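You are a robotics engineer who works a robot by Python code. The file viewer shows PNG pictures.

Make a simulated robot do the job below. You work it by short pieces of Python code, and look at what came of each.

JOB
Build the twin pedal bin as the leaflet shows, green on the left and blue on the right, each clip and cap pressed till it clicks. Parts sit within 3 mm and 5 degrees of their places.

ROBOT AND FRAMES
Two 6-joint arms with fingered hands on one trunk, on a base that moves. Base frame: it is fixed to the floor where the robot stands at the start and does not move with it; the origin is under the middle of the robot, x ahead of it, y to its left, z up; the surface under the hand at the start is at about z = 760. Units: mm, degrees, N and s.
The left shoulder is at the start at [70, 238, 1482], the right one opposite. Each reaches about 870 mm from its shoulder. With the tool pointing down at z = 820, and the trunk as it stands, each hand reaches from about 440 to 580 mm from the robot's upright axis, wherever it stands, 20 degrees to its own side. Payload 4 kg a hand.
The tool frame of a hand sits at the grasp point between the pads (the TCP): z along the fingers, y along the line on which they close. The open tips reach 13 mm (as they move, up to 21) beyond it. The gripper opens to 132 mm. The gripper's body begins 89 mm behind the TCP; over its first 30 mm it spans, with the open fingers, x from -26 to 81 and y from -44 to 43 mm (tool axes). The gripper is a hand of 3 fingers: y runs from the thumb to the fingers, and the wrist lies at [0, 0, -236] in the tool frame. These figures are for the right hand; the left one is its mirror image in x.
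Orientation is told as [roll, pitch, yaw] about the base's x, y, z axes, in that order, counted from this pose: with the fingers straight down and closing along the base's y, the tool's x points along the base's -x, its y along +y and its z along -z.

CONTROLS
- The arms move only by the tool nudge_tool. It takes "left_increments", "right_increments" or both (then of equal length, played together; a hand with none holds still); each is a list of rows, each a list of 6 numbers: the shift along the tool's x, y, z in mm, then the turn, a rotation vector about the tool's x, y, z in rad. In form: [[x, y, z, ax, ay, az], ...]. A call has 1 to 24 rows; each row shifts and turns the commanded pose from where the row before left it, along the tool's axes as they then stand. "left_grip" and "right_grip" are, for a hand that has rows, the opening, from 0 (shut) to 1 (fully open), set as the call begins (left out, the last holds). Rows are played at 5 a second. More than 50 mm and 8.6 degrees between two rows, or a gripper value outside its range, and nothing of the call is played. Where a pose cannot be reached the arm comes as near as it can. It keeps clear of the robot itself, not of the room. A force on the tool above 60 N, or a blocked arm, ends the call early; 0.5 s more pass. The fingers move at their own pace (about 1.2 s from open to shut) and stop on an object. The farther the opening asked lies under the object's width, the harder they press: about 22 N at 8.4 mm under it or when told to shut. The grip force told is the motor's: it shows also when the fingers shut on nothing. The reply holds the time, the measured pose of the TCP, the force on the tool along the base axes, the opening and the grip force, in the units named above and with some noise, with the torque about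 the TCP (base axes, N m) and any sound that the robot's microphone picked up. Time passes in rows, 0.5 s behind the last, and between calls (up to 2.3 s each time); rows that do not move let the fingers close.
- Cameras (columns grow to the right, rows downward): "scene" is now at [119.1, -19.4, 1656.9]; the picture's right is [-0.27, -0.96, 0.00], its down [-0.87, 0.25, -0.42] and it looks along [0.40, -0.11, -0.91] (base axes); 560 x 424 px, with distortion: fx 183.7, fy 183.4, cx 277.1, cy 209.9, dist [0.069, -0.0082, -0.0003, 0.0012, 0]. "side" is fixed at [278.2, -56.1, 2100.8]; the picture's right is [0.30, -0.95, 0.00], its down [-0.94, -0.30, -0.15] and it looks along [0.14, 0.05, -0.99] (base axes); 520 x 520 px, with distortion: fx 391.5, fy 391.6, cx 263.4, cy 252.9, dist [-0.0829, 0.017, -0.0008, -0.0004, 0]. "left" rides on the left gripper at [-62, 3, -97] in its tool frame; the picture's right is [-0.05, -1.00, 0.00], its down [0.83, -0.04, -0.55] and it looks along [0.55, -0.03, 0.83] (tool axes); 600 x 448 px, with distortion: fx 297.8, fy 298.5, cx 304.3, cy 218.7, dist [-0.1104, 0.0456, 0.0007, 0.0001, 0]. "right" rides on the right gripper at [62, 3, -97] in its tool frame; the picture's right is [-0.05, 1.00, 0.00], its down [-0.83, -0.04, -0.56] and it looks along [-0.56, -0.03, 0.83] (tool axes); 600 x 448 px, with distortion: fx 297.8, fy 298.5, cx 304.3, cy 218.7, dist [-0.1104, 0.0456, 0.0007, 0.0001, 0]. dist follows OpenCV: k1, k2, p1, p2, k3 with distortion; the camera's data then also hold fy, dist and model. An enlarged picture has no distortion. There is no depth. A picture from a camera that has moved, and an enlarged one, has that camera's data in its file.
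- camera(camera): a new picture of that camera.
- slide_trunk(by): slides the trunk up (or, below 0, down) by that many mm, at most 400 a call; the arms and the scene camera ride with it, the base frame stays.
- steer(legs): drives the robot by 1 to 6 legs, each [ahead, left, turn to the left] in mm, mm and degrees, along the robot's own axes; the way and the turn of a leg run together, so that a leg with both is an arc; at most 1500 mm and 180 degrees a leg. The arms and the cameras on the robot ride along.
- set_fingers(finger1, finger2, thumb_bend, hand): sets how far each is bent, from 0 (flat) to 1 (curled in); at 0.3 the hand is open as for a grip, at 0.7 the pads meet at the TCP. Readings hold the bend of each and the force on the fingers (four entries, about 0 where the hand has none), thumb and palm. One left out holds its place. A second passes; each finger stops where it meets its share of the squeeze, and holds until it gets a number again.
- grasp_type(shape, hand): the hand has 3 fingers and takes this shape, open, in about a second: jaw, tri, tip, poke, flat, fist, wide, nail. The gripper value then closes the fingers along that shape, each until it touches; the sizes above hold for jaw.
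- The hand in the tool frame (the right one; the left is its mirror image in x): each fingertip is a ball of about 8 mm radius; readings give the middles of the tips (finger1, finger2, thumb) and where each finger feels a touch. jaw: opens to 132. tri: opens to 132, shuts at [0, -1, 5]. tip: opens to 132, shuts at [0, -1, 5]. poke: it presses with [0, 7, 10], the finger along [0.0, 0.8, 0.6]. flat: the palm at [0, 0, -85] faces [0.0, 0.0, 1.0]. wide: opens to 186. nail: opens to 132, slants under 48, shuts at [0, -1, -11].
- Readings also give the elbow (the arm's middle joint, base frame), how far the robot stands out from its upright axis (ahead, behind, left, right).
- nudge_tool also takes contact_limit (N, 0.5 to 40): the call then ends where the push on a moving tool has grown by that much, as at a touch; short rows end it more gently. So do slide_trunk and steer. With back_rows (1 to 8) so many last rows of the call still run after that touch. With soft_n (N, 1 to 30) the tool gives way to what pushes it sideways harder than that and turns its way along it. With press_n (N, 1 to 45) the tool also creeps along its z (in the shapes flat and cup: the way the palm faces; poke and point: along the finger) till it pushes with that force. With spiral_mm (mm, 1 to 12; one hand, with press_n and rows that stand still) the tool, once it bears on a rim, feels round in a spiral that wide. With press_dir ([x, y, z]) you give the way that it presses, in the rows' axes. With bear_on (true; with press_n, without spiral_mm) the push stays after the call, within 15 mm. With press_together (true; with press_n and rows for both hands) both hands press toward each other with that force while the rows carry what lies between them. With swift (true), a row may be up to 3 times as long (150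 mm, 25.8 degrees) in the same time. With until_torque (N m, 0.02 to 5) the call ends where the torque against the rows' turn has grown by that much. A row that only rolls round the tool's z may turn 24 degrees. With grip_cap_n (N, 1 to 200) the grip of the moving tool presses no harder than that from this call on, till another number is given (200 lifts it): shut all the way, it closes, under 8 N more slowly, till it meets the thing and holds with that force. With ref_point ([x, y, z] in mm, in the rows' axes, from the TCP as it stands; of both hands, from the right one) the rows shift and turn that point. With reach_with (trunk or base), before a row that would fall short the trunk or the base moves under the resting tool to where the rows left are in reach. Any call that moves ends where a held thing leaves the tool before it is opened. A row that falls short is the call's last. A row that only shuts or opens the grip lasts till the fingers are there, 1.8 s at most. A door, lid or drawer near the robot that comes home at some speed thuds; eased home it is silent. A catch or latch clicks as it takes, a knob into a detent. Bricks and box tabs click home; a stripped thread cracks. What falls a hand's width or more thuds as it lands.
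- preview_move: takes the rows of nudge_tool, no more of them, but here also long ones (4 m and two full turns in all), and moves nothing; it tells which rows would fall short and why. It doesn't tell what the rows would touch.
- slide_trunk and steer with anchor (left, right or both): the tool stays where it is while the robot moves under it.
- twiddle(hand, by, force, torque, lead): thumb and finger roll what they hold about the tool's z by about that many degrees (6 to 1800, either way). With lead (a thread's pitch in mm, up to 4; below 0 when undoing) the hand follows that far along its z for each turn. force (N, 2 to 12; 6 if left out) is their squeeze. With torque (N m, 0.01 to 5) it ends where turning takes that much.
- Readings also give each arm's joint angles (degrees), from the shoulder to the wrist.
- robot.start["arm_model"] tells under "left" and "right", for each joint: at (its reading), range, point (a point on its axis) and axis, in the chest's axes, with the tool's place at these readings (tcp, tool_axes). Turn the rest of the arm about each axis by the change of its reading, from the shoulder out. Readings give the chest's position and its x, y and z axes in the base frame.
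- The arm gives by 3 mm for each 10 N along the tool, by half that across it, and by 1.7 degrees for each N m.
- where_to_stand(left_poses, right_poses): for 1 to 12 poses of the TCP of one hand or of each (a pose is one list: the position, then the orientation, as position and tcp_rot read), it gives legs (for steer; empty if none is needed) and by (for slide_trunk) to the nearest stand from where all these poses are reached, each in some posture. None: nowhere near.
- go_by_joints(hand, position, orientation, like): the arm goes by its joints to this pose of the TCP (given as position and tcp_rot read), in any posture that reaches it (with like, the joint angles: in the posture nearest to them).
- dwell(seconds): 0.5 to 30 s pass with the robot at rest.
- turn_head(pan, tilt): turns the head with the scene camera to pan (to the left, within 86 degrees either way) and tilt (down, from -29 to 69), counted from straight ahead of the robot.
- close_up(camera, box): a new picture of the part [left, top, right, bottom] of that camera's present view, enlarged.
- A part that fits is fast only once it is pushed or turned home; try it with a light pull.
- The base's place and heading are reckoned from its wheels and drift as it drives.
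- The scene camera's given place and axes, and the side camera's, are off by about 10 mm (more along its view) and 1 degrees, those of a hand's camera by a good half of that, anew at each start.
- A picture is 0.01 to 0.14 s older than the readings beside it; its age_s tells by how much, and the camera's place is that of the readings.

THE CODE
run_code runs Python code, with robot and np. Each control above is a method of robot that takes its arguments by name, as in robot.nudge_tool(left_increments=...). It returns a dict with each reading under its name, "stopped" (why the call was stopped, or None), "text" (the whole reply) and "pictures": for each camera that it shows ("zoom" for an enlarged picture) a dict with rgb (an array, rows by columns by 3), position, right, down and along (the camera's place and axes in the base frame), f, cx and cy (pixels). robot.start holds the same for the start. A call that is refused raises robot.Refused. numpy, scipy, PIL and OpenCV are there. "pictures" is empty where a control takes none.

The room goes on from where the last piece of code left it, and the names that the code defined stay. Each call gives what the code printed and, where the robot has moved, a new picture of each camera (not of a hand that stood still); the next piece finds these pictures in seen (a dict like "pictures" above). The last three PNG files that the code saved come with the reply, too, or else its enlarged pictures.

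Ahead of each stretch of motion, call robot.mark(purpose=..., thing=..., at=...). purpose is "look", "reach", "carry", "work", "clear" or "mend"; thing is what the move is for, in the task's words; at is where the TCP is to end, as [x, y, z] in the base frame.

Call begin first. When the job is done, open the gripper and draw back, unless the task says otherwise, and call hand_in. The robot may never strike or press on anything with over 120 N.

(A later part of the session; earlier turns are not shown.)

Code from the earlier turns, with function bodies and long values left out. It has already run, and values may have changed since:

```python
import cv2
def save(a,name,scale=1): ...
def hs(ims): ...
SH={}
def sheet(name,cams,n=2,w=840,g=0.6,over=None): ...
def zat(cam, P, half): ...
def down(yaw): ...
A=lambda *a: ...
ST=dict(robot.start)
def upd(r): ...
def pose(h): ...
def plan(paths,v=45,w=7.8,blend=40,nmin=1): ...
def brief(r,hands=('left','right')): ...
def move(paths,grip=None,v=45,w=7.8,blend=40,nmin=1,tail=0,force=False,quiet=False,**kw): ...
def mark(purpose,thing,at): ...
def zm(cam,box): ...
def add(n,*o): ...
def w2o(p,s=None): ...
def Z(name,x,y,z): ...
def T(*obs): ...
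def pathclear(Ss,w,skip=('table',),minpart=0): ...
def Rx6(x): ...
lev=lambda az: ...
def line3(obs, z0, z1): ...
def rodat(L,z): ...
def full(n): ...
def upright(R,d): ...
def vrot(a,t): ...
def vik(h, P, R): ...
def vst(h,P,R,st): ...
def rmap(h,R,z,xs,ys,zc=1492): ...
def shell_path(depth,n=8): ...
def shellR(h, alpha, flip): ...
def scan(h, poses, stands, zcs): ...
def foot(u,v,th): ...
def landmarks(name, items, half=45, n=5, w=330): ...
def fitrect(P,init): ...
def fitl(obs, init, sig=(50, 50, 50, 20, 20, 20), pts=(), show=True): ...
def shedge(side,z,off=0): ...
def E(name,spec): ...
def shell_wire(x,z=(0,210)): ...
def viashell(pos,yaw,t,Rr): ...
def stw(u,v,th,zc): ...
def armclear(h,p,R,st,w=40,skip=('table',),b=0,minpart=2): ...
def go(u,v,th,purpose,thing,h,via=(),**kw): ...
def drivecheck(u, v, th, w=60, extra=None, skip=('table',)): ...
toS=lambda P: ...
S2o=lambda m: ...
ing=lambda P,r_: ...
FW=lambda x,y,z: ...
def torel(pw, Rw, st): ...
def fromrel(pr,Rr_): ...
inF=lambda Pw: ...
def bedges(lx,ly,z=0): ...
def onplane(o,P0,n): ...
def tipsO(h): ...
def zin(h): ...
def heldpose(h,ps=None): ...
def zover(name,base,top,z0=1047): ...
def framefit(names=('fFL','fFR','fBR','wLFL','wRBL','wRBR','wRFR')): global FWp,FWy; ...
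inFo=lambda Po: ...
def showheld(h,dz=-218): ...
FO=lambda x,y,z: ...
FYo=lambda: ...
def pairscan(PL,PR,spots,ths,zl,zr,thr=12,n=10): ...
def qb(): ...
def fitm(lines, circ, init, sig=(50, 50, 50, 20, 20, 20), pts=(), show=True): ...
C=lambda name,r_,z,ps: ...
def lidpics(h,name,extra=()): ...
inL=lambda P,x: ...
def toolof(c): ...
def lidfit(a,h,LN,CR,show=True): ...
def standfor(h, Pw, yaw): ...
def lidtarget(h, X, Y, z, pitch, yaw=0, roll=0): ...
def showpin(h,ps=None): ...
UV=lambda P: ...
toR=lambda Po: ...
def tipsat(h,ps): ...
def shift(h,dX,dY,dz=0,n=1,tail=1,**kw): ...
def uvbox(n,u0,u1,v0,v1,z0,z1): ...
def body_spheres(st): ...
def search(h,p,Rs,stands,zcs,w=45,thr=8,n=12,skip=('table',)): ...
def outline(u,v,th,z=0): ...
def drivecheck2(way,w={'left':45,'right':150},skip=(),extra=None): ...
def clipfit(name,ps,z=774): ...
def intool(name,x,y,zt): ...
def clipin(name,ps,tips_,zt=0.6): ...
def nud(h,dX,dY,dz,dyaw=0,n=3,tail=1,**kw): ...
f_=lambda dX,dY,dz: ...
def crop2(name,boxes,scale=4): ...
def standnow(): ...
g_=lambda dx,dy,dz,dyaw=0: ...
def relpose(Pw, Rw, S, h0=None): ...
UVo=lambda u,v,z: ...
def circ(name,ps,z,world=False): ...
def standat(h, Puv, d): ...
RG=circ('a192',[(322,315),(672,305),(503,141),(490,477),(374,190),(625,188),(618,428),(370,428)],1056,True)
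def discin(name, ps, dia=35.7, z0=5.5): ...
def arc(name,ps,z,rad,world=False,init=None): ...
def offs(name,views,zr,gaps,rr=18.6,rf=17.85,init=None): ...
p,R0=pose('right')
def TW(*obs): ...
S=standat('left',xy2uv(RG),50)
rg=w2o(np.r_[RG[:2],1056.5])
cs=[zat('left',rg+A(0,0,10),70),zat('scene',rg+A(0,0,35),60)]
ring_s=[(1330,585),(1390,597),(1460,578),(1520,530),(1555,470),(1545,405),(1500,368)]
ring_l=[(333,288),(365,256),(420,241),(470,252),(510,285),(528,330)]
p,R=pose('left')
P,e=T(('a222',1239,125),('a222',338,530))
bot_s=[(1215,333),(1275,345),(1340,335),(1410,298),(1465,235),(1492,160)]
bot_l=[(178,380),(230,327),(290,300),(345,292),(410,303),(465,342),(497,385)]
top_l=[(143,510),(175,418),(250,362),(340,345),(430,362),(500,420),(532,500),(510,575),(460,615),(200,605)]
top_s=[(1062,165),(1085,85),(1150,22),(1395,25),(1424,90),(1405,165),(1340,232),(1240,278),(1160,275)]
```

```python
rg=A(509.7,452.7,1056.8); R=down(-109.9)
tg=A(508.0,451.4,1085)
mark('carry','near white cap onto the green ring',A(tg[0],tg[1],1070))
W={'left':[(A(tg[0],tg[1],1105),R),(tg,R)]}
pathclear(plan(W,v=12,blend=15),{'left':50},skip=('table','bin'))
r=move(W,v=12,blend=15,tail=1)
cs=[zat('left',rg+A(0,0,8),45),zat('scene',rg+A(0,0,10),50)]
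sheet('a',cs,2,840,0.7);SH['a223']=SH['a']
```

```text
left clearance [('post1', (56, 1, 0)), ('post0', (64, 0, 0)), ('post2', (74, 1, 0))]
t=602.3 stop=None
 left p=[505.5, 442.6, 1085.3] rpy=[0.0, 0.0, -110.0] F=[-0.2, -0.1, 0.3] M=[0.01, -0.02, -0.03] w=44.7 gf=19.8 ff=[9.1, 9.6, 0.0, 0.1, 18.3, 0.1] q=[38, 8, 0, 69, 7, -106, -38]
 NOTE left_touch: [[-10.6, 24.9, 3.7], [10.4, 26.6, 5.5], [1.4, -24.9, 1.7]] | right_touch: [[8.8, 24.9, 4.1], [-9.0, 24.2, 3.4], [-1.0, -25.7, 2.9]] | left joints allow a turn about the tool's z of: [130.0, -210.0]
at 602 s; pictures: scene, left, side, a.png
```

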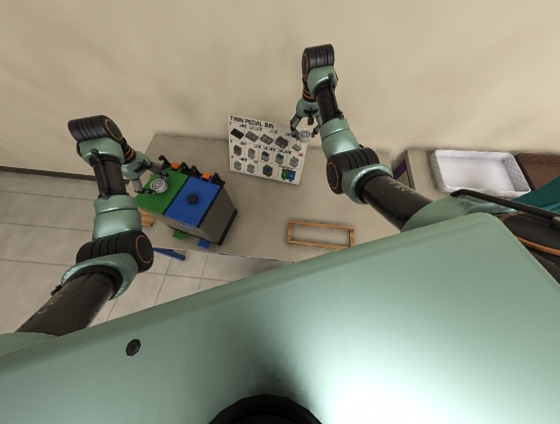

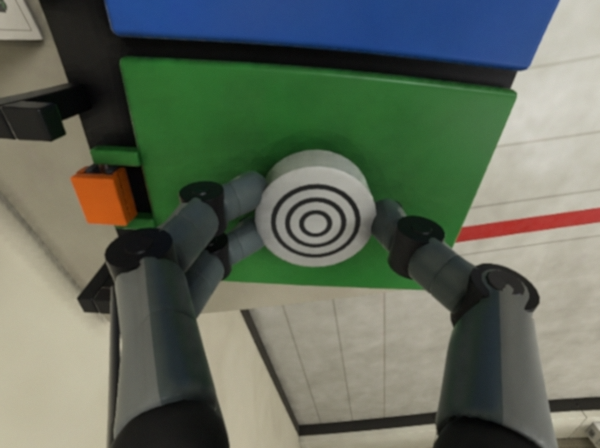

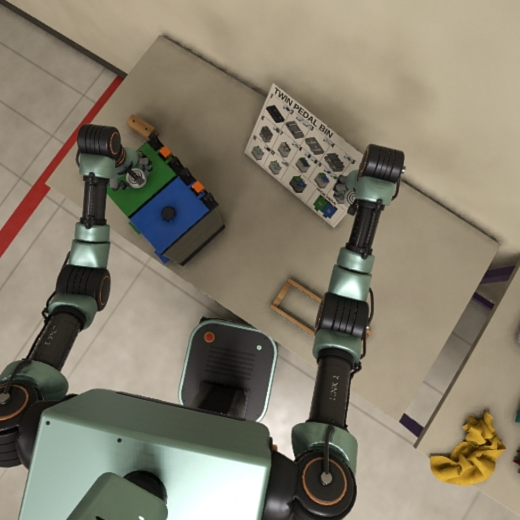

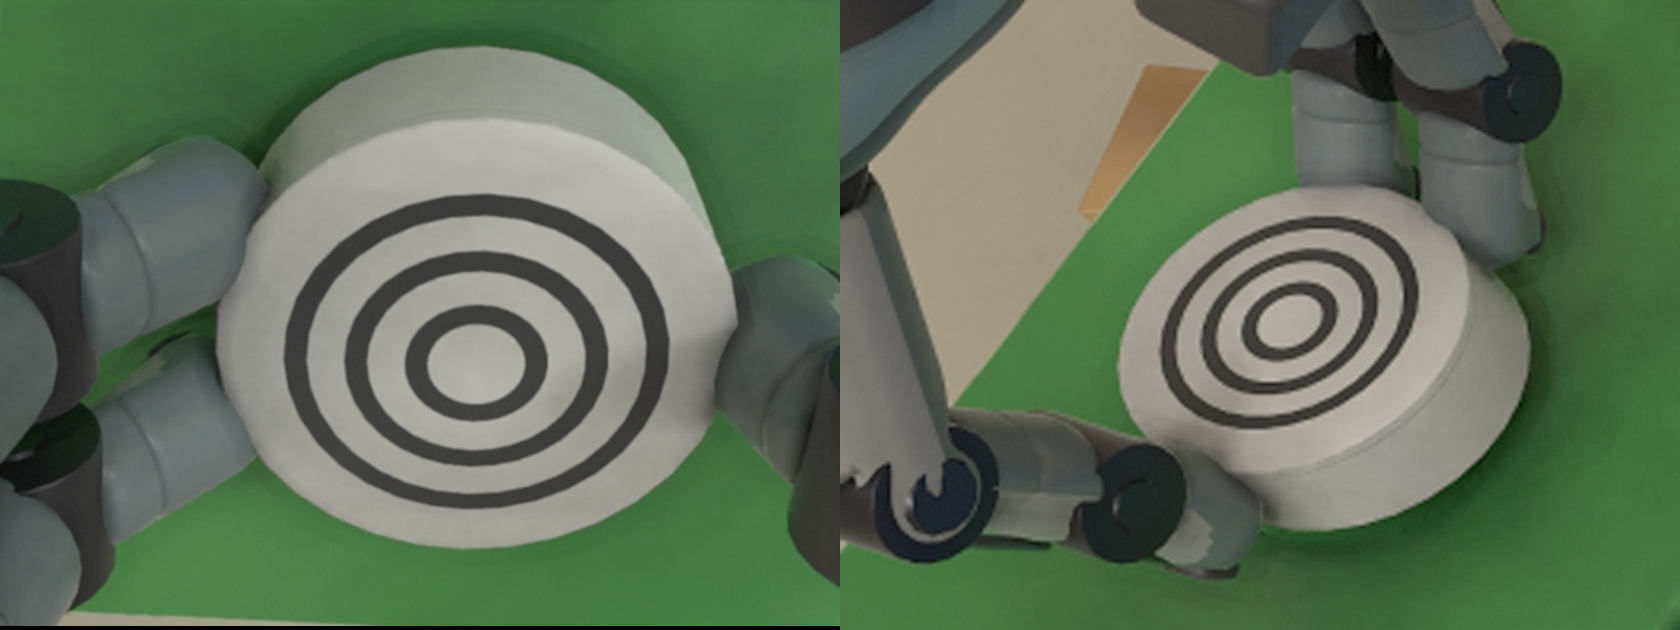

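```python
print(ST['robot x, y, heading'],ST['chest position'],pose('right')[0])
c_old=SH['a222'][1][0]; c_new=SH['a223'][1][0]; print(c_old['position'],c_new['position'],c_old['right'],c_new['right'])
landmarks('a224',[('scene','fFR'),('scene','fBR'),('scene','leafTL'),('scene','leafb')],n=4,w=400)
```

```text
[-2.4, -6.3, 14.7] [2.5, -3.6, 1494.1] [ 691.7 -113.8 1136.1]
[ 118.2    8.8 1669.9] [ 117.8    8.4 1670. ] [-0. -1.  0.] [-0. -1.  0.]
at 602 s; pictures: a.png
```

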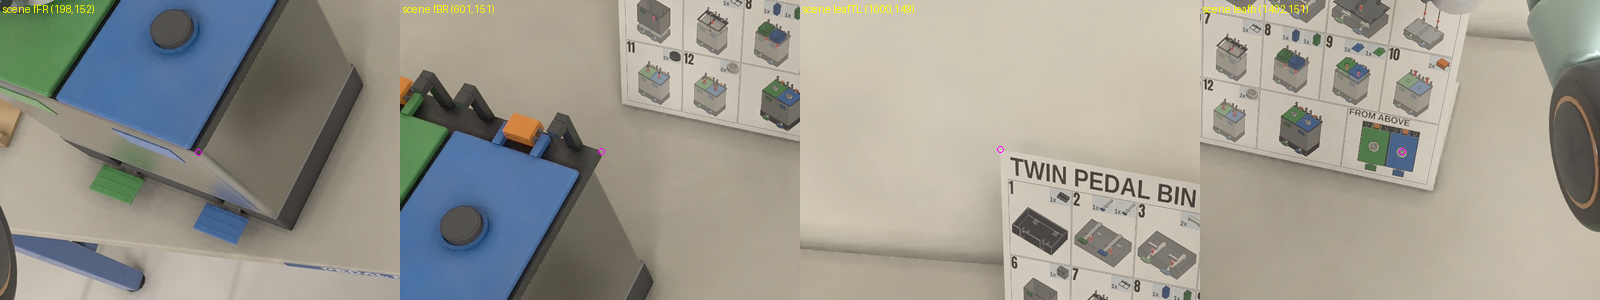

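```python
print(robot.preview_move(left_increments=[[0.]*6])['text'])
p,R=pose('left'); print(np.round([p+R@np.array(t) for t in ST['left_fingertips']],1))
r=robot.camera(camera='left'); print(r['text'][:1500])
```

```text
every row is in reach
left fingertips at the last pose, as now bent (base frame): [[527.0, 422.0, 1081.0], [536.0, 444.0, 1081.0], [475.0, 453.0, 1082.0]]
[[ 517.2  412.9 1080.3]
 [ 534.4  429.  1080.1]
 [ 484.2  464.5 1081.7]]
taken
at 602 s; pictures: scene, side
```

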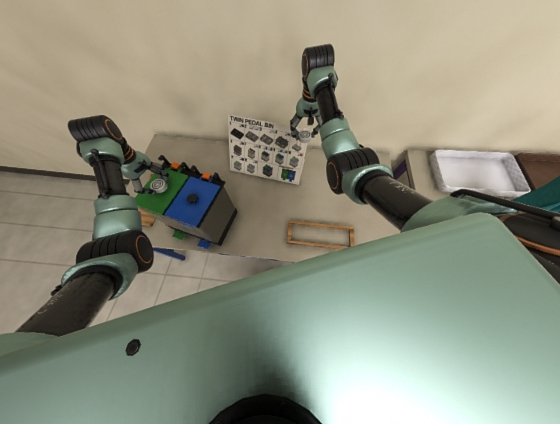

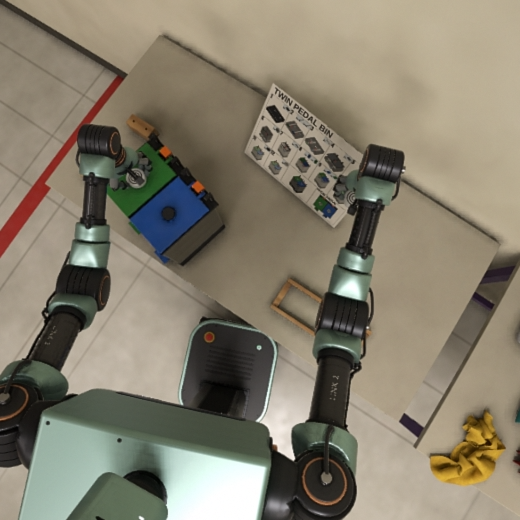

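```python
print(R0)
import types
used={}
def names(co):
    s=set(co.co_names)
    for k in co.co_consts:
        if isinstance(k,types.CodeType): s|=names(k)
    return s
G_=globals()
for n_,f in list(G_.items()):
    if isinstance(f,types.FunctionType) and f.__globals__ is G_:
        for u_ in names(f.__code__):
            if u_ in G_ and not isinstance(G_[u_],(types.FunctionType,types.ModuleType,type)): used.setdefault(u_,[]).append(n_)
for k_,v_ in used.items():
    if len(k_)<=4: print(k_,type(G_[k_]).__name__,v_[:8])
```

```text
[[-0.9  0.5  0. ]
 [ 0.5  0.9 -0. ]
 [-0.  -0.  -1. ]]
R0 ndarray ['rpy2R', 'R2rpy', 'down']
JI list ['fk', 'ik', 'track']
ARM dict ['fk', 'ik', 'margin', 'vik', 'scan', 'drivecheck', 'drivecheck2']
r_ ndarray ['ik', 'bundle', 'effort', 'incs', 'crops', 'fitp', 'hat', 'jplan']
SH dict ['sheet', 'pk', 'crops', 'mount', 'landmarks', 'lidpics', 'lidfit', 'crop2']
CN list ['bundle']
PT dict ['bundle', 'crops', 'O', 'baseframe', 'landmarks', 'framefit']
CX dict ['bundle', 'wcam', 'hc']
F dict ['bundle', 'add', 'rm', 'rp']
FIXZ dict ['bundle']
x ndarray ['bundle', 'fitp', 'fitrect', 'fitl', 'framefit', 'fitm', 'circ', 'discin']
SX dict ['bundle', 'o2w', 'w2o', 'wcam', 'ocam', 'new_stand', 'drive', 'setB']
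SIG dict ['bundle']
ST dict ['upd', 'pose', 'chest', 'solve', 'check', 'leg_to', 'after_drive', 'tips']
TH float ['uv2xy', 'xy2uv', 'f', 'scan', 'foot', 'stw', 'go', 'drivecheck']
BCo ndarray ['B', 'inB', 'setB']
BYo float64 ['B', 'inB', 'setB']
SC dict ['o2w', 'w2o', 'new_stand']
OB dict ['box', 'clear']
bc ndarray ['BW', 'setB', 'shell_path']
by float64 ['BW', 'setB', 'shell_path']
CAMT dict ['hpose']
dy float ['DK']
dc ndarray ['DK']
R ndarray ['g_', 'f_']
xs_ ndarray ['toS', 'S2o']
FWp ndarray ['FW', 'inF', 'framefit']
FWy float64 ['FW', 'inF', 'framefit', 'showheld', 'FYo']
IH dict ['heldpose', 'lidfit', 'lidtarget']
FC dict ['framefit']
MNT dict ['toolof']
PIN ndarray ['lidtarget', 'showpin']
x0 float ['toR']
y0 float ['toR']
h0 float ['toR']
at 602 s; pictures: none, as the robot has not moved
```

```python
R0=np.diag([-1.,1.,-1.])
p,R=pose('left'); print(np.round([p+R@np.array(t) for t in ST['left_fingertips']],1))
P,e=T(('a223',1290,321),('a223',476.5,364)); print('cap top',P,e,'in tool',R.T@(P-p))
print(Z('a223',1290,321,p[2]+0.3),Z('a223',476.5,364,p[2]+0.3))
bot_l=[(258,162),(320,98),(400,56),(480,46),(560,60),(640,105),(685,160)]
bot_s=[(1265,525),(1325,530),(1400,512),(1470,465),(1515,405),(1530,345)]
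print(arc('a223',bot_l,p[2]-17.3,26,False,p),arc('a223',bot_s,p[2]-17.3,25.5,False,p)); circ('a223',bot_l,p[2]-17.3);circ('a223',bot_s,p[2]-17.3)
```

```text
[[ 529.4  421.4 1080.3]
 [ 537.5  443.6 1080.2]
 [ 476.6  452.5 1081.6]]
cap top [ 506.5  442.4 1086. ] [0.4829502543838742, 0.48295025438412237] in tool [ 0.2  1.  -0.7]
[ 506.9  443.3 1085.6] [ 506.6  442.1 1085.6]
(array([506.3, 441.1]), np.float64(0.3599444975246975)) (array([505.9, 442.6]), np.float64(0.5132913518436659))
circle [506.6 441.9] dia 53.4 res [ 0.1 -0.2  0.1  0.  -0.  -0.  -0. ]
circle [506.9 443.5] dia 53.1 res [-0.  -0.   0.2 -0.1 -0.1  0.1]
at 602 s; pictures: none, as the robot has not moved
```

```python
p,R=pose('left')
r=move({'left':[(p+A(3.2,10.2,0),R)]},v=4,nmin=3,tail=1)
cs=[zat('left',rg+A(-3,-8,0),45),zat('scene',rg+A(0,0,6),50)]
sheet('a',cs,2,840,0.6);SH['a225']=SH['a']
```

```text
t=603.7 stop=None
 left p=[507.2, 453.1, 1085.3] rpy=[0.0, 0.0, -110.0] F=[0.0, 0.1, 0.0] M=[0.0, 0.02, 0.06] w=44.7 gf=19.9 ff=[9.1, 9.7, 0.1, 0.0, 18.3, 0.0] q=[39, 9, 0, 66, 7, -105, -38]
 NOTE left_touch: [[-9.5, 25.1, 3.9], [9.3, 25.3, 4.7], [1.0, -23.6, 2.4]] | right_touch: [[8.9, 24.6, 3.6], [-9.2, 24.6, 2.7], [-0.1, -24.5, 2.5]] | left joints allow a turn about the tool's z of: [130.0, -210.0]
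at 604 s; pictures: scene, left, side, a.png
```

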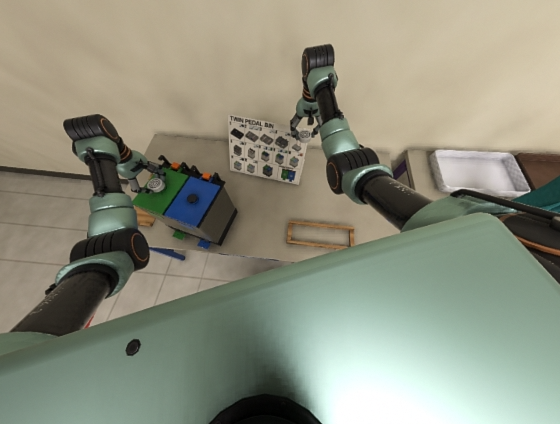

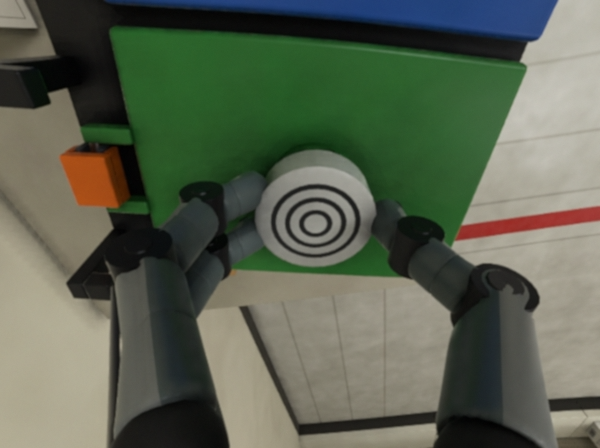

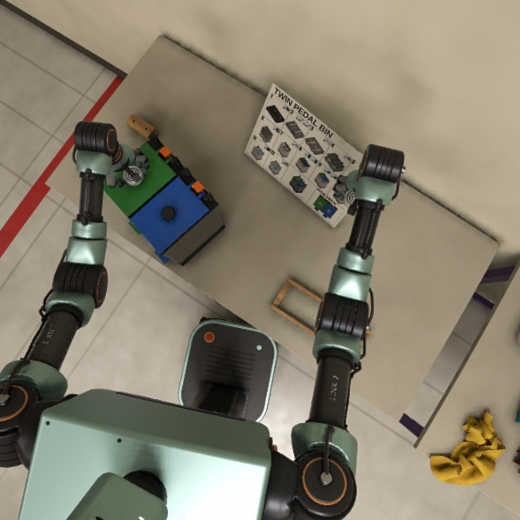

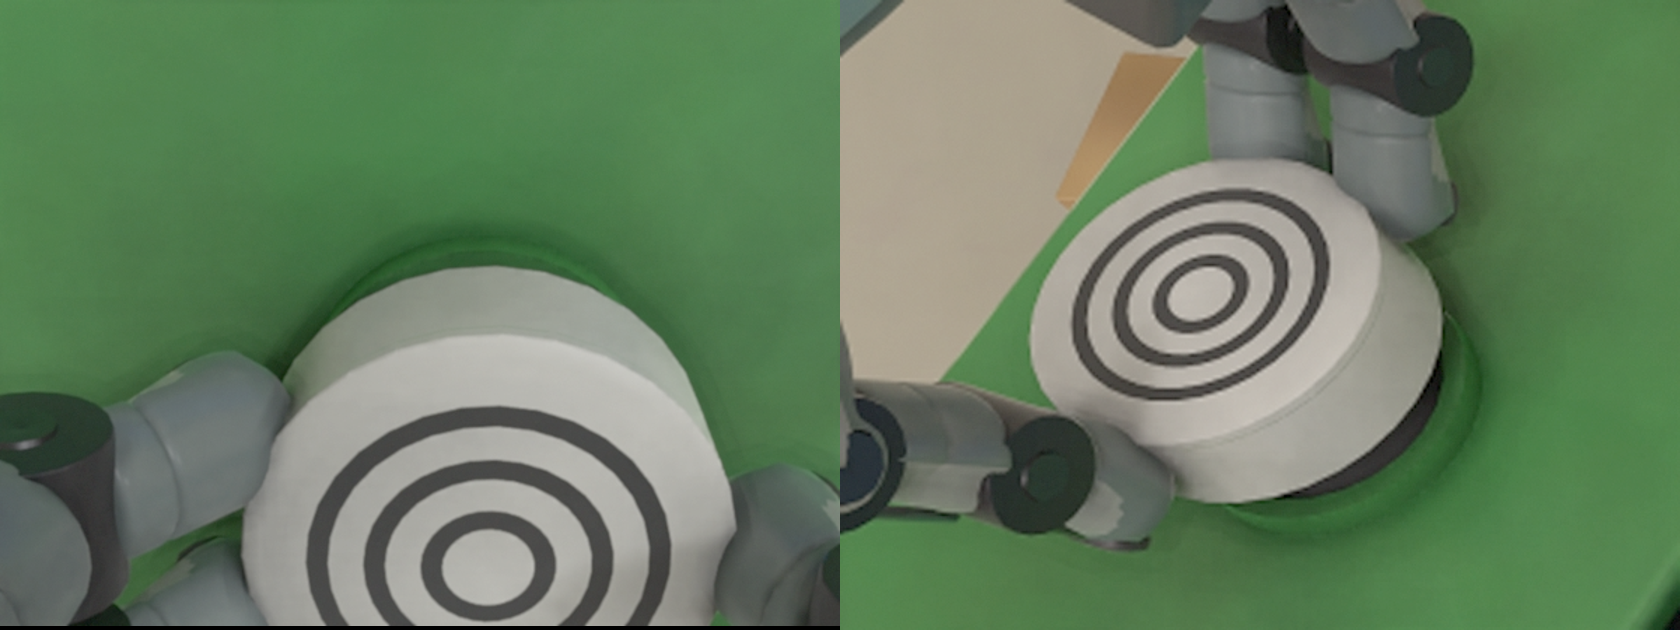

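```python
def enh(name,lo,hi,ch=1):
    tiles=[]
    for c,s,x0_,y0_,w_,h_ in SH[name]:
        g=cv2.resize(c['rgb'].astype(np.float32),(w_,h_),interpolation=cv2.INTER_CUBIC)
        g=cv2.GaussianBlur(g,(0,0),1.2)
        k=len(tiles); v=np.clip((g-lo[k])/(hi[k]-lo[k]),0,1)
        tiles.append((v*255).astype(np.uint8))
    save(hs(tiles),'e.png')
for c,*_ in SH['a225']: print(np.percentile(c['rgb'][...,1],[2,10,30,50]))
enh('a225',(20,20),(85,95))
```

```text
[22. 39. 69. 81.]
[16. 35. 68. 83.]
at 604 s; pictures: e.png
```

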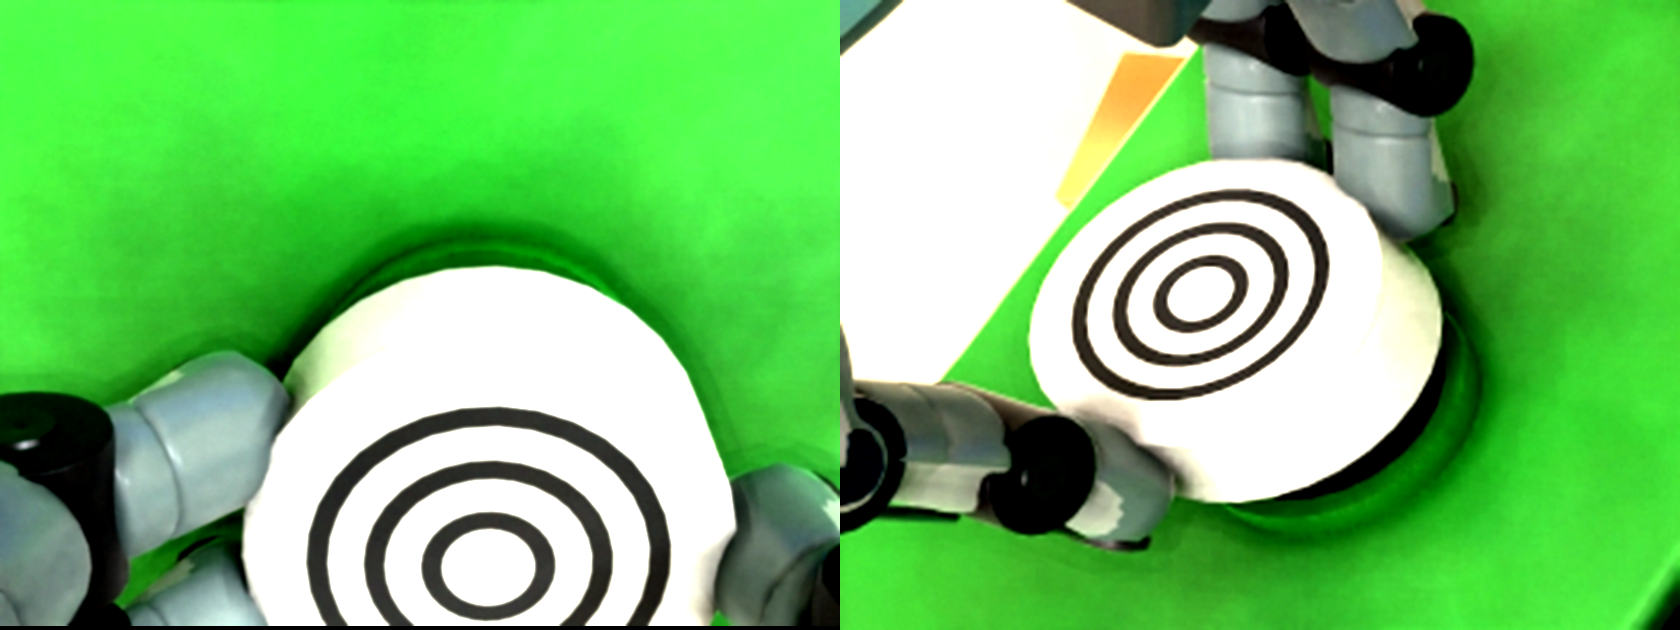

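```python
p,R=pose('left')
ring_l=[(345,300),(380,269),(425,248),(480,240),(535,248),(580,268),(618,298)]
ring_s=[(1226,505),(1262,516),(1300,517),(1360,500),(1420,460),(1460,412),(1470,370),(1460,335),(1446,314)]
ringin_s=[(1280,497),(1330,494),(1380,470),(1420,430),(1443,385)]
bot_l=[(290,368),(345,312),(410,278),(490,265),(565,280),(640,322),(688,378)]
bot_s=[(1176,497),(1235,502),(1310,484),(1380,438),(1425,380),(1442,320)]
for zr in (1055.5,1056.8,1058):
    print('zr',zr,'ring L',arc('a225',ring_l,zr,21.9,False,rg),'S',arc('a225',ring_s,zr,21.9,False,rg),'Sin',arc('a225',ringin_s,zr,18.6,False,rg))
for zb in (1067,1068,1069):
    print('zb',zb,'cap L',arc('a225',bot_l,zb,26,False,rg),'S',arc('a225',bot_s,zb,26,False,rg))
P,e=T(('a225',1201,293),('a225',488,566)); print('cap top',P,e, Z('a225',1201,293,1086),Z('a225',488,566,1086),p)
```

```text
zr 1055.5 ring L (array([507.4, 451.7]), np.float64(0.09767317715227009)) S (array([509.7, 452.5]), np.float64(0.48245344289838954)) Sin (array([509.9, 453. ]), np.float64(0.32111699695777673))
zr 1056.8 ring L (array([507.3, 451.3]), np.float64(0.1385657266502598)) S (array([508.9, 451.6]), np.float64(0.47673226546856995)) Sin (array([509.1, 452.1]), np.float64(0.31739997110932094))
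zr 1058 ring L (array([507.2, 450.9]), np.float64(0.1797017914840815)) S (array([508.2, 450.8]), np.float64(0.4750416944549052)) Sin (array([508.4, 451.3]), np.float64(0.3139671242255311))
zb 1067 cap L (array([508.1, 454.5]), np.float64(0.28189061622396494)) S (array([509.9, 454.7]), np.float64(0.3501446835885673))
zb 1068 cap L (array([508.1, 454.2]), np.float64(0.20102037974747589)) S (array([509.3, 454. ]), np.float64(0.33228541626053953))
zb 1069 cap L (array([508. , 453.9]), np.float64(0.19323348146370734)) S (array([508.7, 453.3]), np.float64(0.3145039632762163))
cap top [ 507.8  452.2 1088.8] [0.2991613457860151, 0.29916134578582176] [ 509.6  453.9 1086. ] [ 508.2  454.4 1086. ] [ 507.2  453.1 1085.3]
at 604 s; pictures: none, as the robot has not moved
```

```python
p,R=pose('left')
r=move({'left':[(p+A(-0.7,-2.6,-2),R)]},v=4,nmin=3,tail=1)
cs=[zat('left',rg+A(-3,-8,0),45),zat('scene',rg+A(0,0,6),50)]
sheet('a',cs,2,840,0.6);SH['a226']=SH['a']; enh('a226',(20,20),(85,95))
```

```text
t=604.6 stop=None
 left p=[507.6, 451.0, 1084.2] rpy=[0.0, 0.0, -110.0] F=[0.4, -1.1, 0.4] M=[0.01, 0.02, -0.04] w=44.7 gf=19.9 ff=[9.2, 9.6, 0.0, 0.0, 18.2, 0.0] q=[39, 9, 0, 66, 7, -105, -38]
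 NOTE left_touch: [[-10.0, 24.4, 3.8], [10.1, 26.5, 5.6], [1.3, -24.4, 3.5]] | right_touch: [[9.2, 25.1, 3.8], [-9.0, 24.2, 2.8], [0.1, -24.6, 3.1]] | left joints allow a turn about the tool's z of: [130.0, -210.0]
at 605 s; pictures: scene, side, a.png, e.png
```

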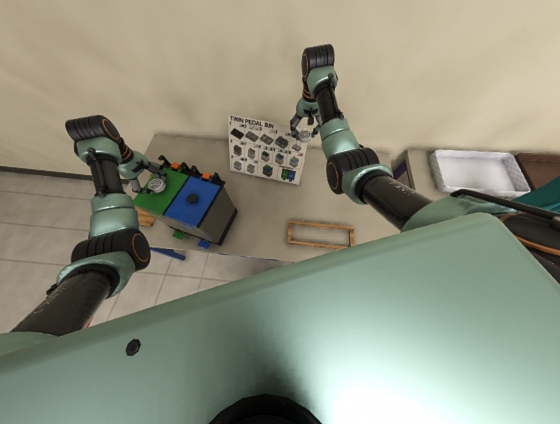

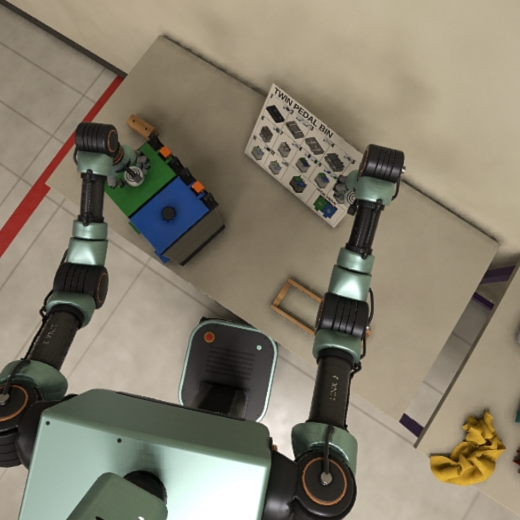

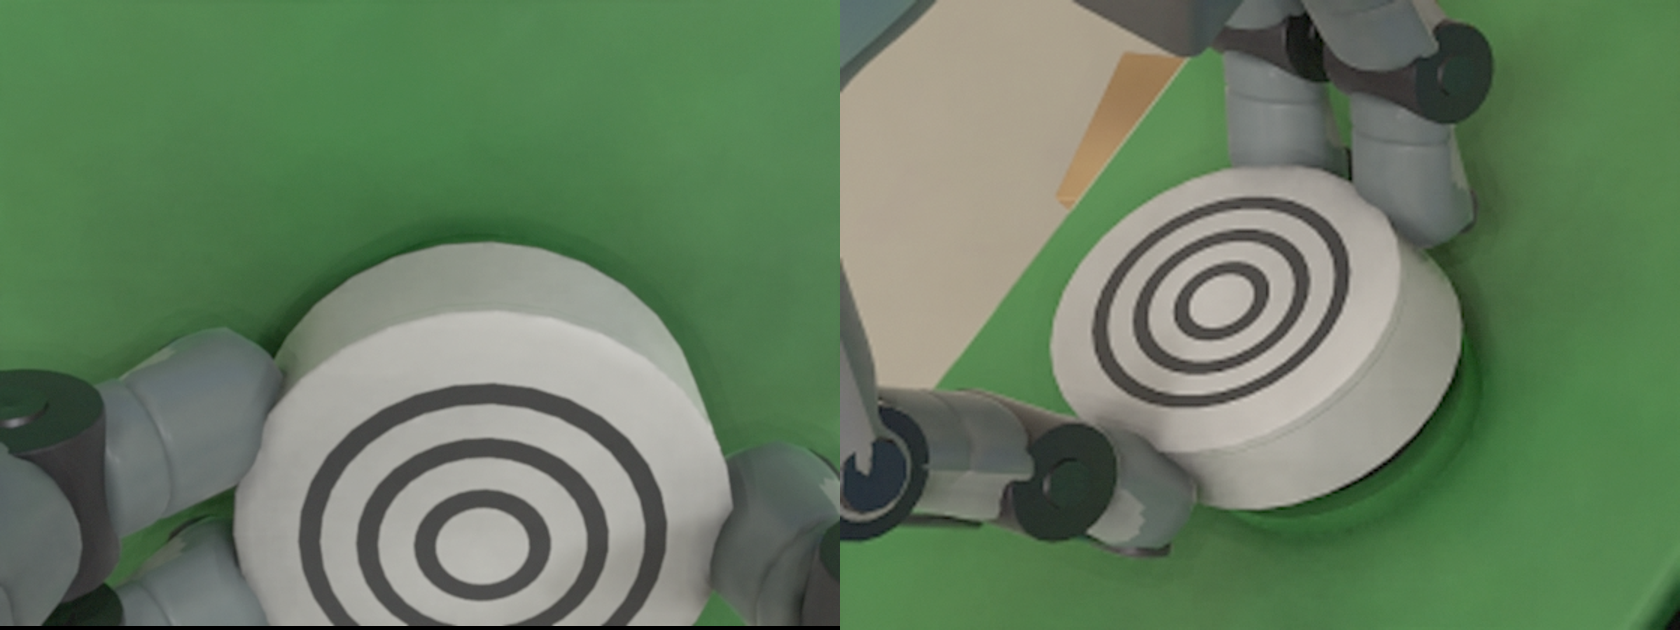

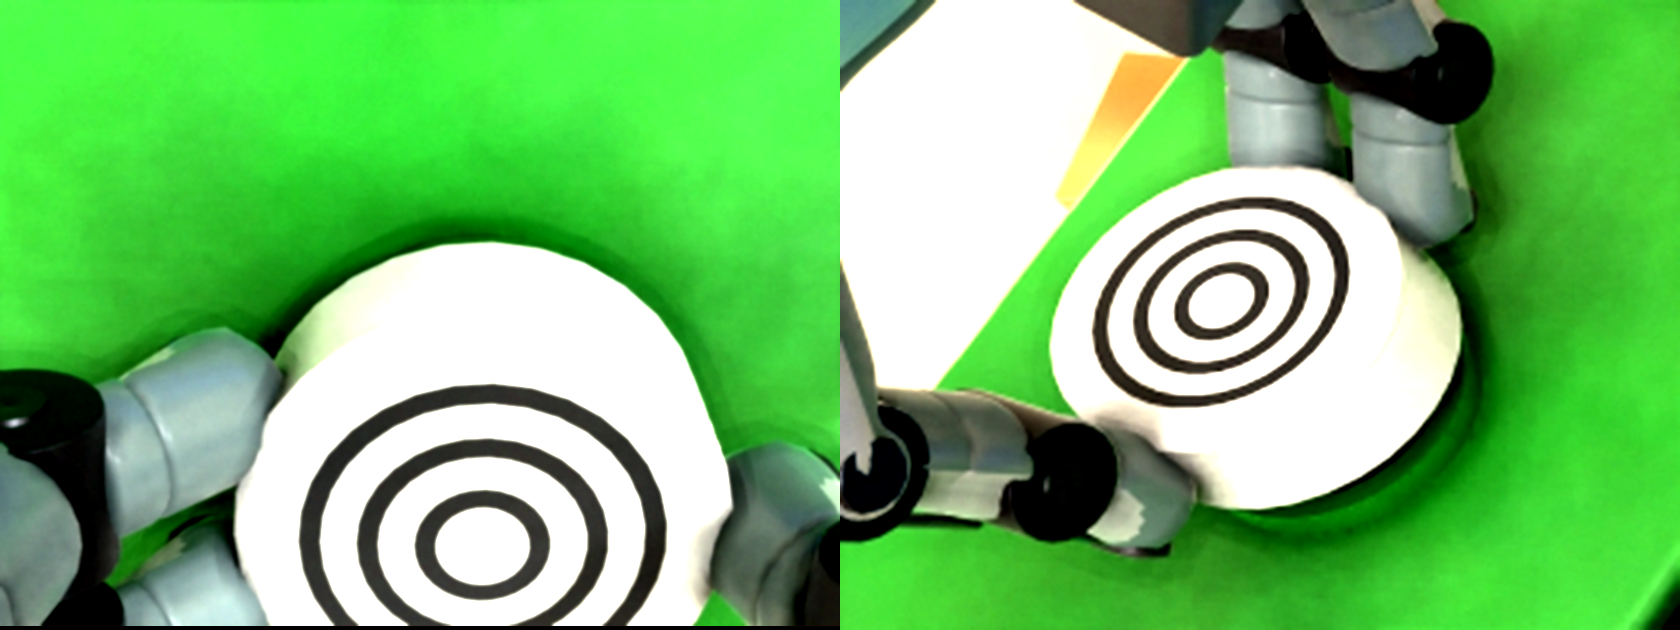

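```python
for dz in (-0.5,-1.1,-2): print(dz,Z('a225',1221,301,1086+dz)-Z('a225',1201,293,1086))
# lid edges in the hand camera as a second check
cl=full('left'); SH['a227']=[[cl,1.,0,0,600,448]]
cs=[zm('left',[100,10,160,55]),zm('left',[490,45,550,90]),zm('side',[110,155,160,205])]
sheet('a',cs,3,560,0.6); SH['a228']=SH['a']
```

```text
-0.5 [-1.2 -3.1 -0.5]
-1.1 [-0.8 -2.6 -1.1]
-2 [-0.2 -1.9 -2. ]
at 605 s; pictures: a.png
```

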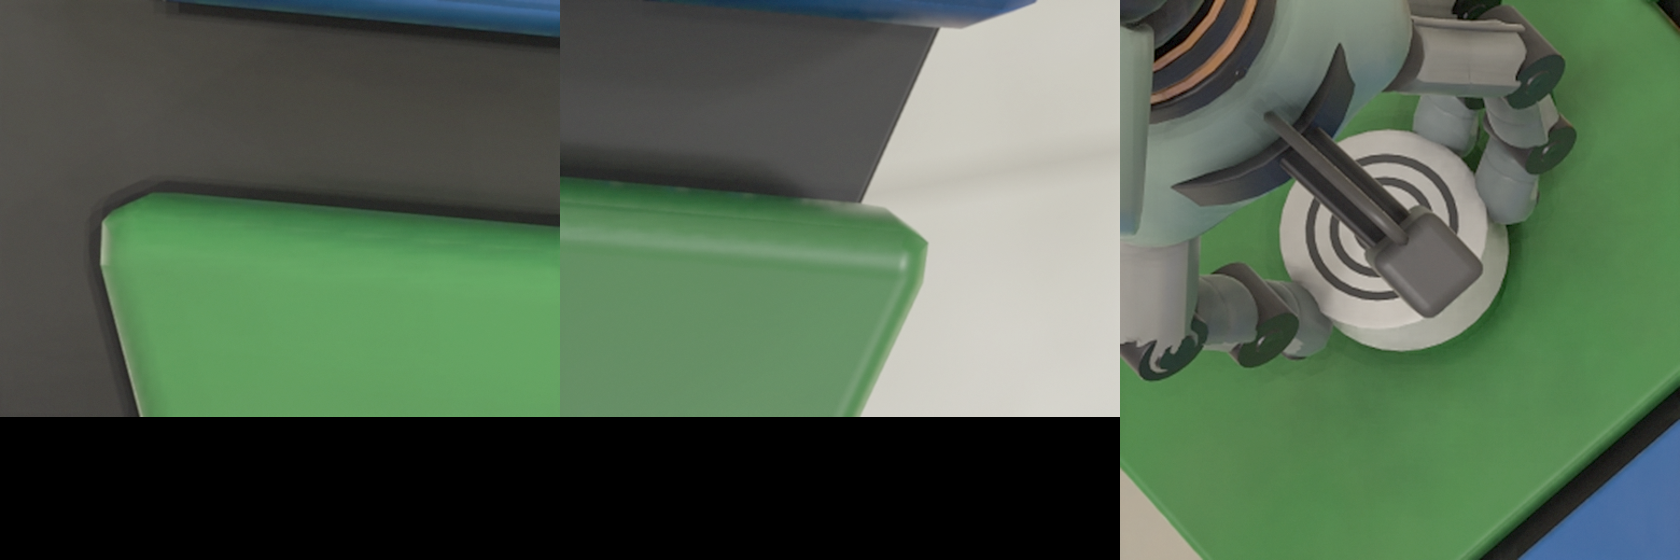

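```python
r=upd(robot.slide_trunk(by=-15,contact_limit=3)); brief(r,['left'])
cs=[zat('left',rg+A(-3,-8,0),45),zat('scene',rg+A(0,0,6),50)]
sheet('a',cs,2,840,0.6);SH['a229']=SH['a']
```

```text
t=606.1 stop=None
 left p=[507.8, 450.7, 1071.4] rpy=[0.1, 0.1, -109.9] F=[-0.9, 0.3, 1.7] M=[0.04, -0.01, -0.01] w=44.7 gf=20.6 ff=[9.0, 10.0, 0.0, 0.0, 19.1, 0.0] q=[39, 9, 0, 66, 7, -105, -38]
 NOTE left_touch: [[-9.9, 24.8, 3.9], [10.1, 24.5, 5.0], [0.7, -24.7, 3.7]] | right_touch: [[8.1, 24.8, 3.8], [-8.6, 24.6, 4.1], [0.1, -24.1, 2.4]]
at 606 s; pictures: scene, right, left, side, a.png
```

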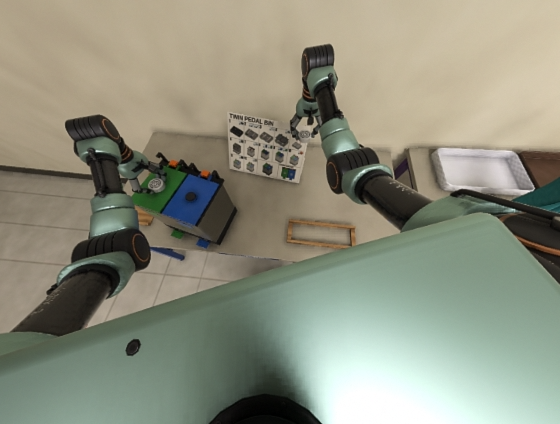

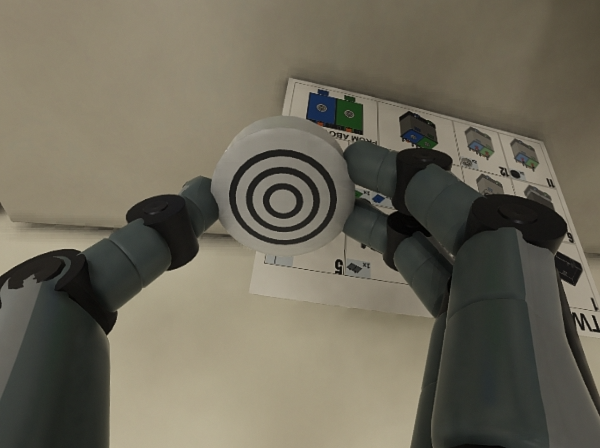

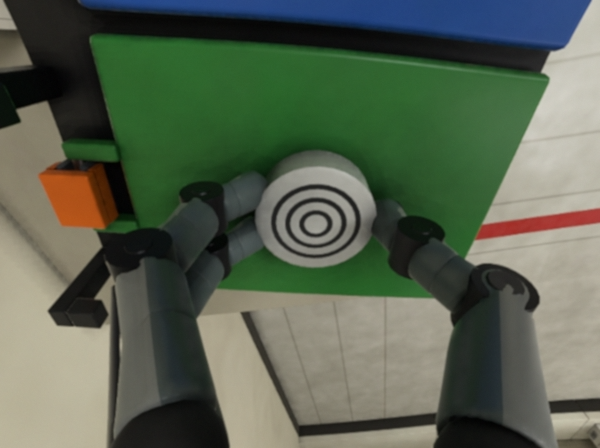

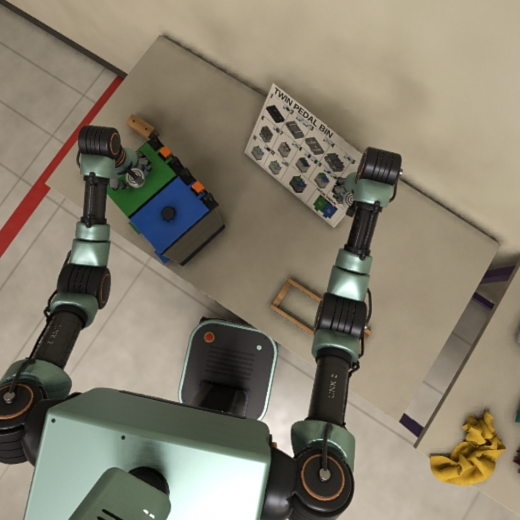

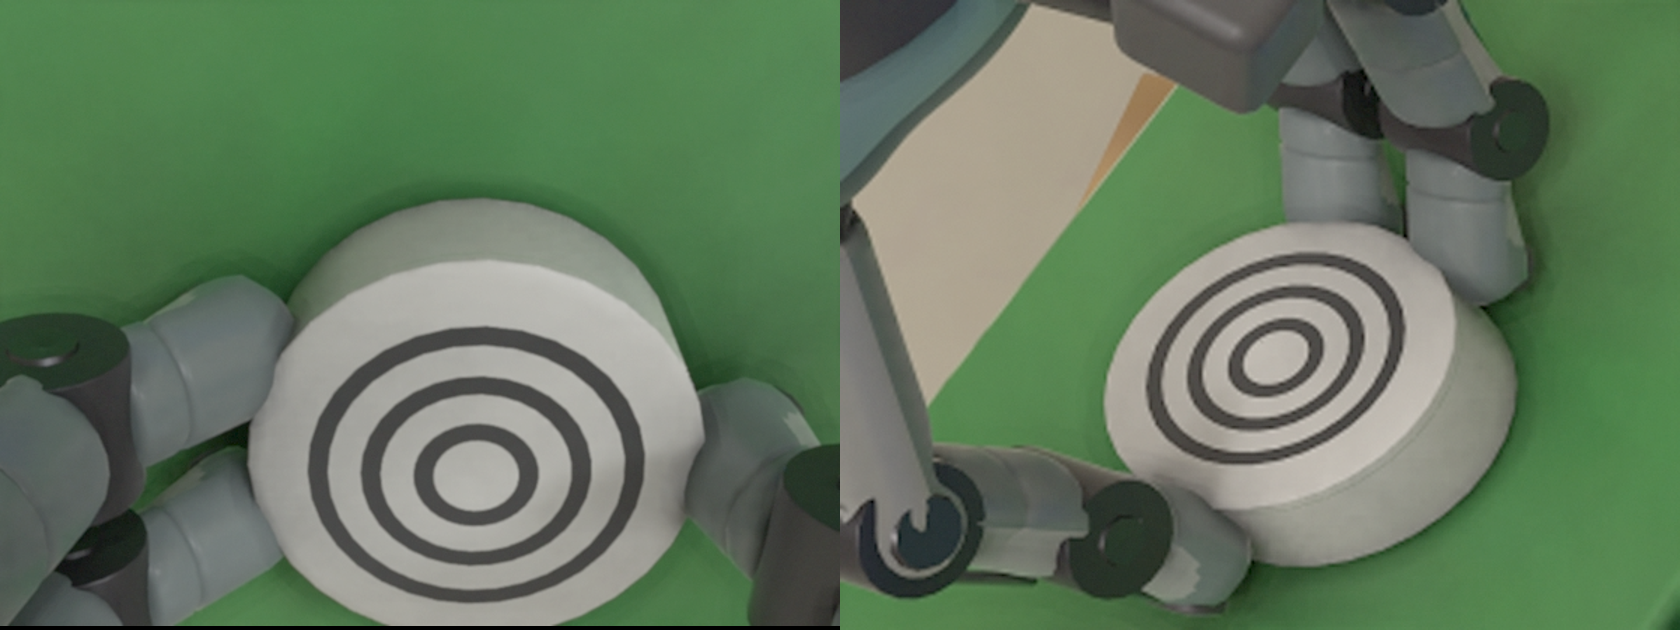

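```python
mark('work','press the white cap onto the green ring till it clicks',pose('left')[0]+A(0,0,-2))
r=upd(robot.slide_trunk(by=-11,contact_limit=13)); brief(r,['left'])
cs=[zat('left',rg+A(-3,-8,0),45),zat('scene',rg+A(0,0,6),50)]
sheet('a',cs,2,840,0.6);SH['a230']=SH['a']
```

```text
t=607.6 stop=the force on the tool changed by as much as was asked; the commanded pose is now the measured one
 left p=[508.3, 451.5, 1069.1] rpy=[0.1, 0.6, -109.8] F=[-1.5, 1.2, 4.3] M=[0.02, 0.07, 0.0] w=44.7 gf=20.1 ff=[9.4, 10.4, 0.0, 0.0, 20.5, 0.1] q=[39, 9, 0, 67, 7, -106, -38]
 NOTE left_touch: [[-9.9, 24.0, 3.8], [9.9, 25.1, 4.2], [0.5, -25.3, 3.8]] | right_touch: [[9.2, 25.9, 4.6], [-9.0, 24.9, 3.7], [-0.1, -24.9, 2.7]] | heard: snap
at 608 s; pictures: scene, right, side, a.png
```

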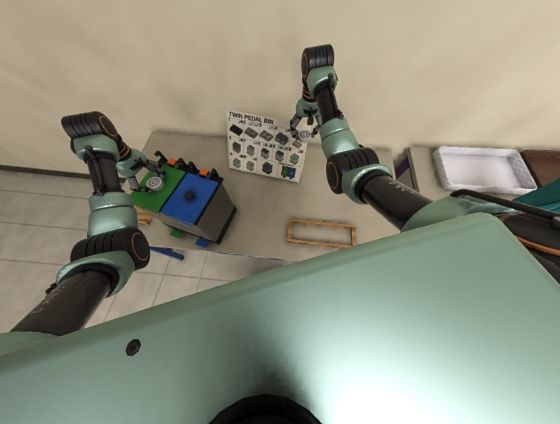

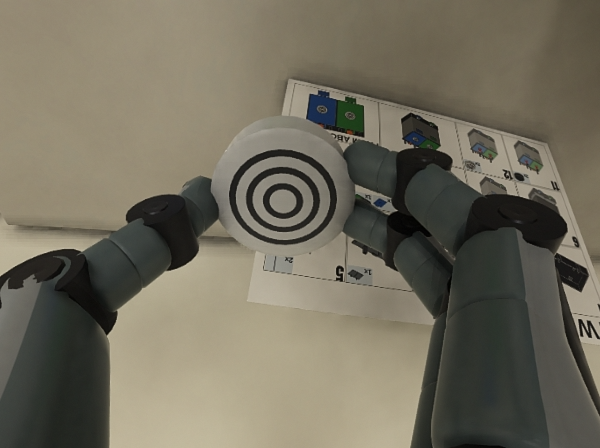

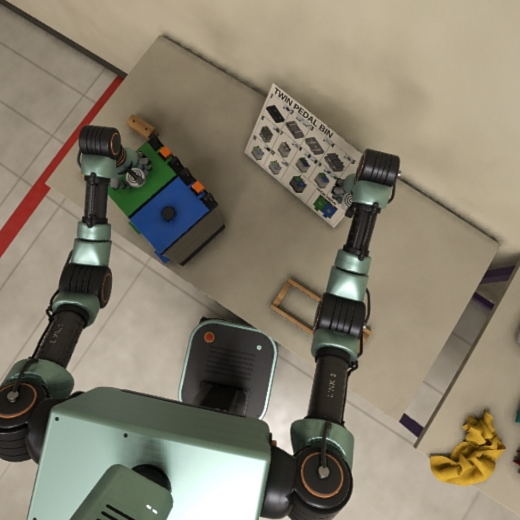

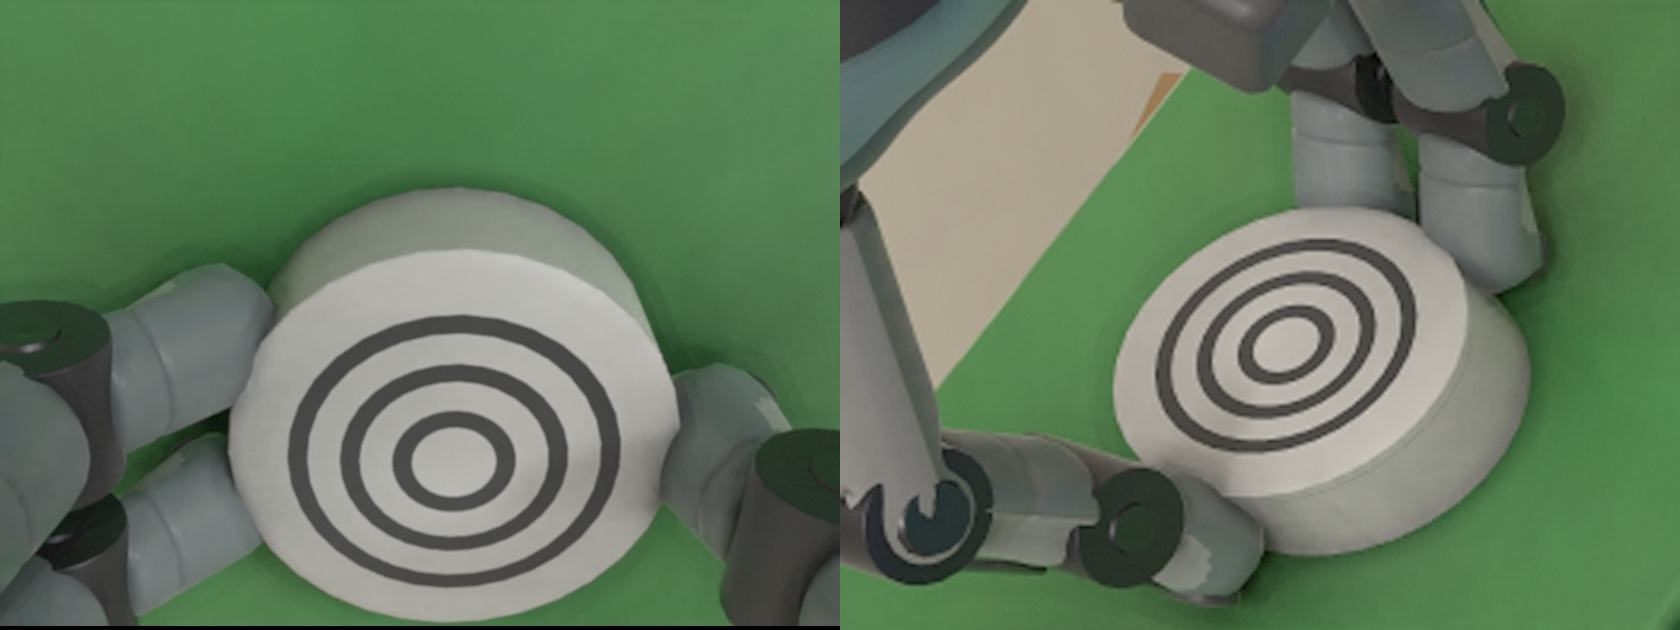

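```python
before=[zm('left',[470,40,590,130]),zm('left',[240,130,390,242])]
mark('work','try the white cap on the green lid with a light pull',pose('left')[0]+A(0,0,3))
r=upd(robot.slide_trunk(by=6)); brief(r,['left'])
after=[zm('left',[470,40,590,130]),zm('left',[240,130,390,242])]
sheet('a',before+after,2,700,0.6);SH['a231']=SH['a']
```

```text
t=608.3 stop=None
 left p=[508.5, 452.5, 1070.6] rpy=[0.0, 0.5, -109.9] F=[1.5, -0.5, -2.8] M=[0.04, 0.08, 0.02] w=44.6 gf=20.0 ff=[9.5, 10.1, 0.0, 0.1, 18.7, 0.0] q=[39, 9, 0, 67, 7, -106, -38]
 NOTE left_touch: [[-11.0, 24.4, 4.0], [9.8, 25.0, 3.4], [0.9, -24.5, 3.5]] | right_touch: [[9.4, 25.3, 4.1], [-8.5, 24.4, 4.0], [0.5, -24.8, 3.4]]
at 608 s; pictures: scene, right, side, a.png
```

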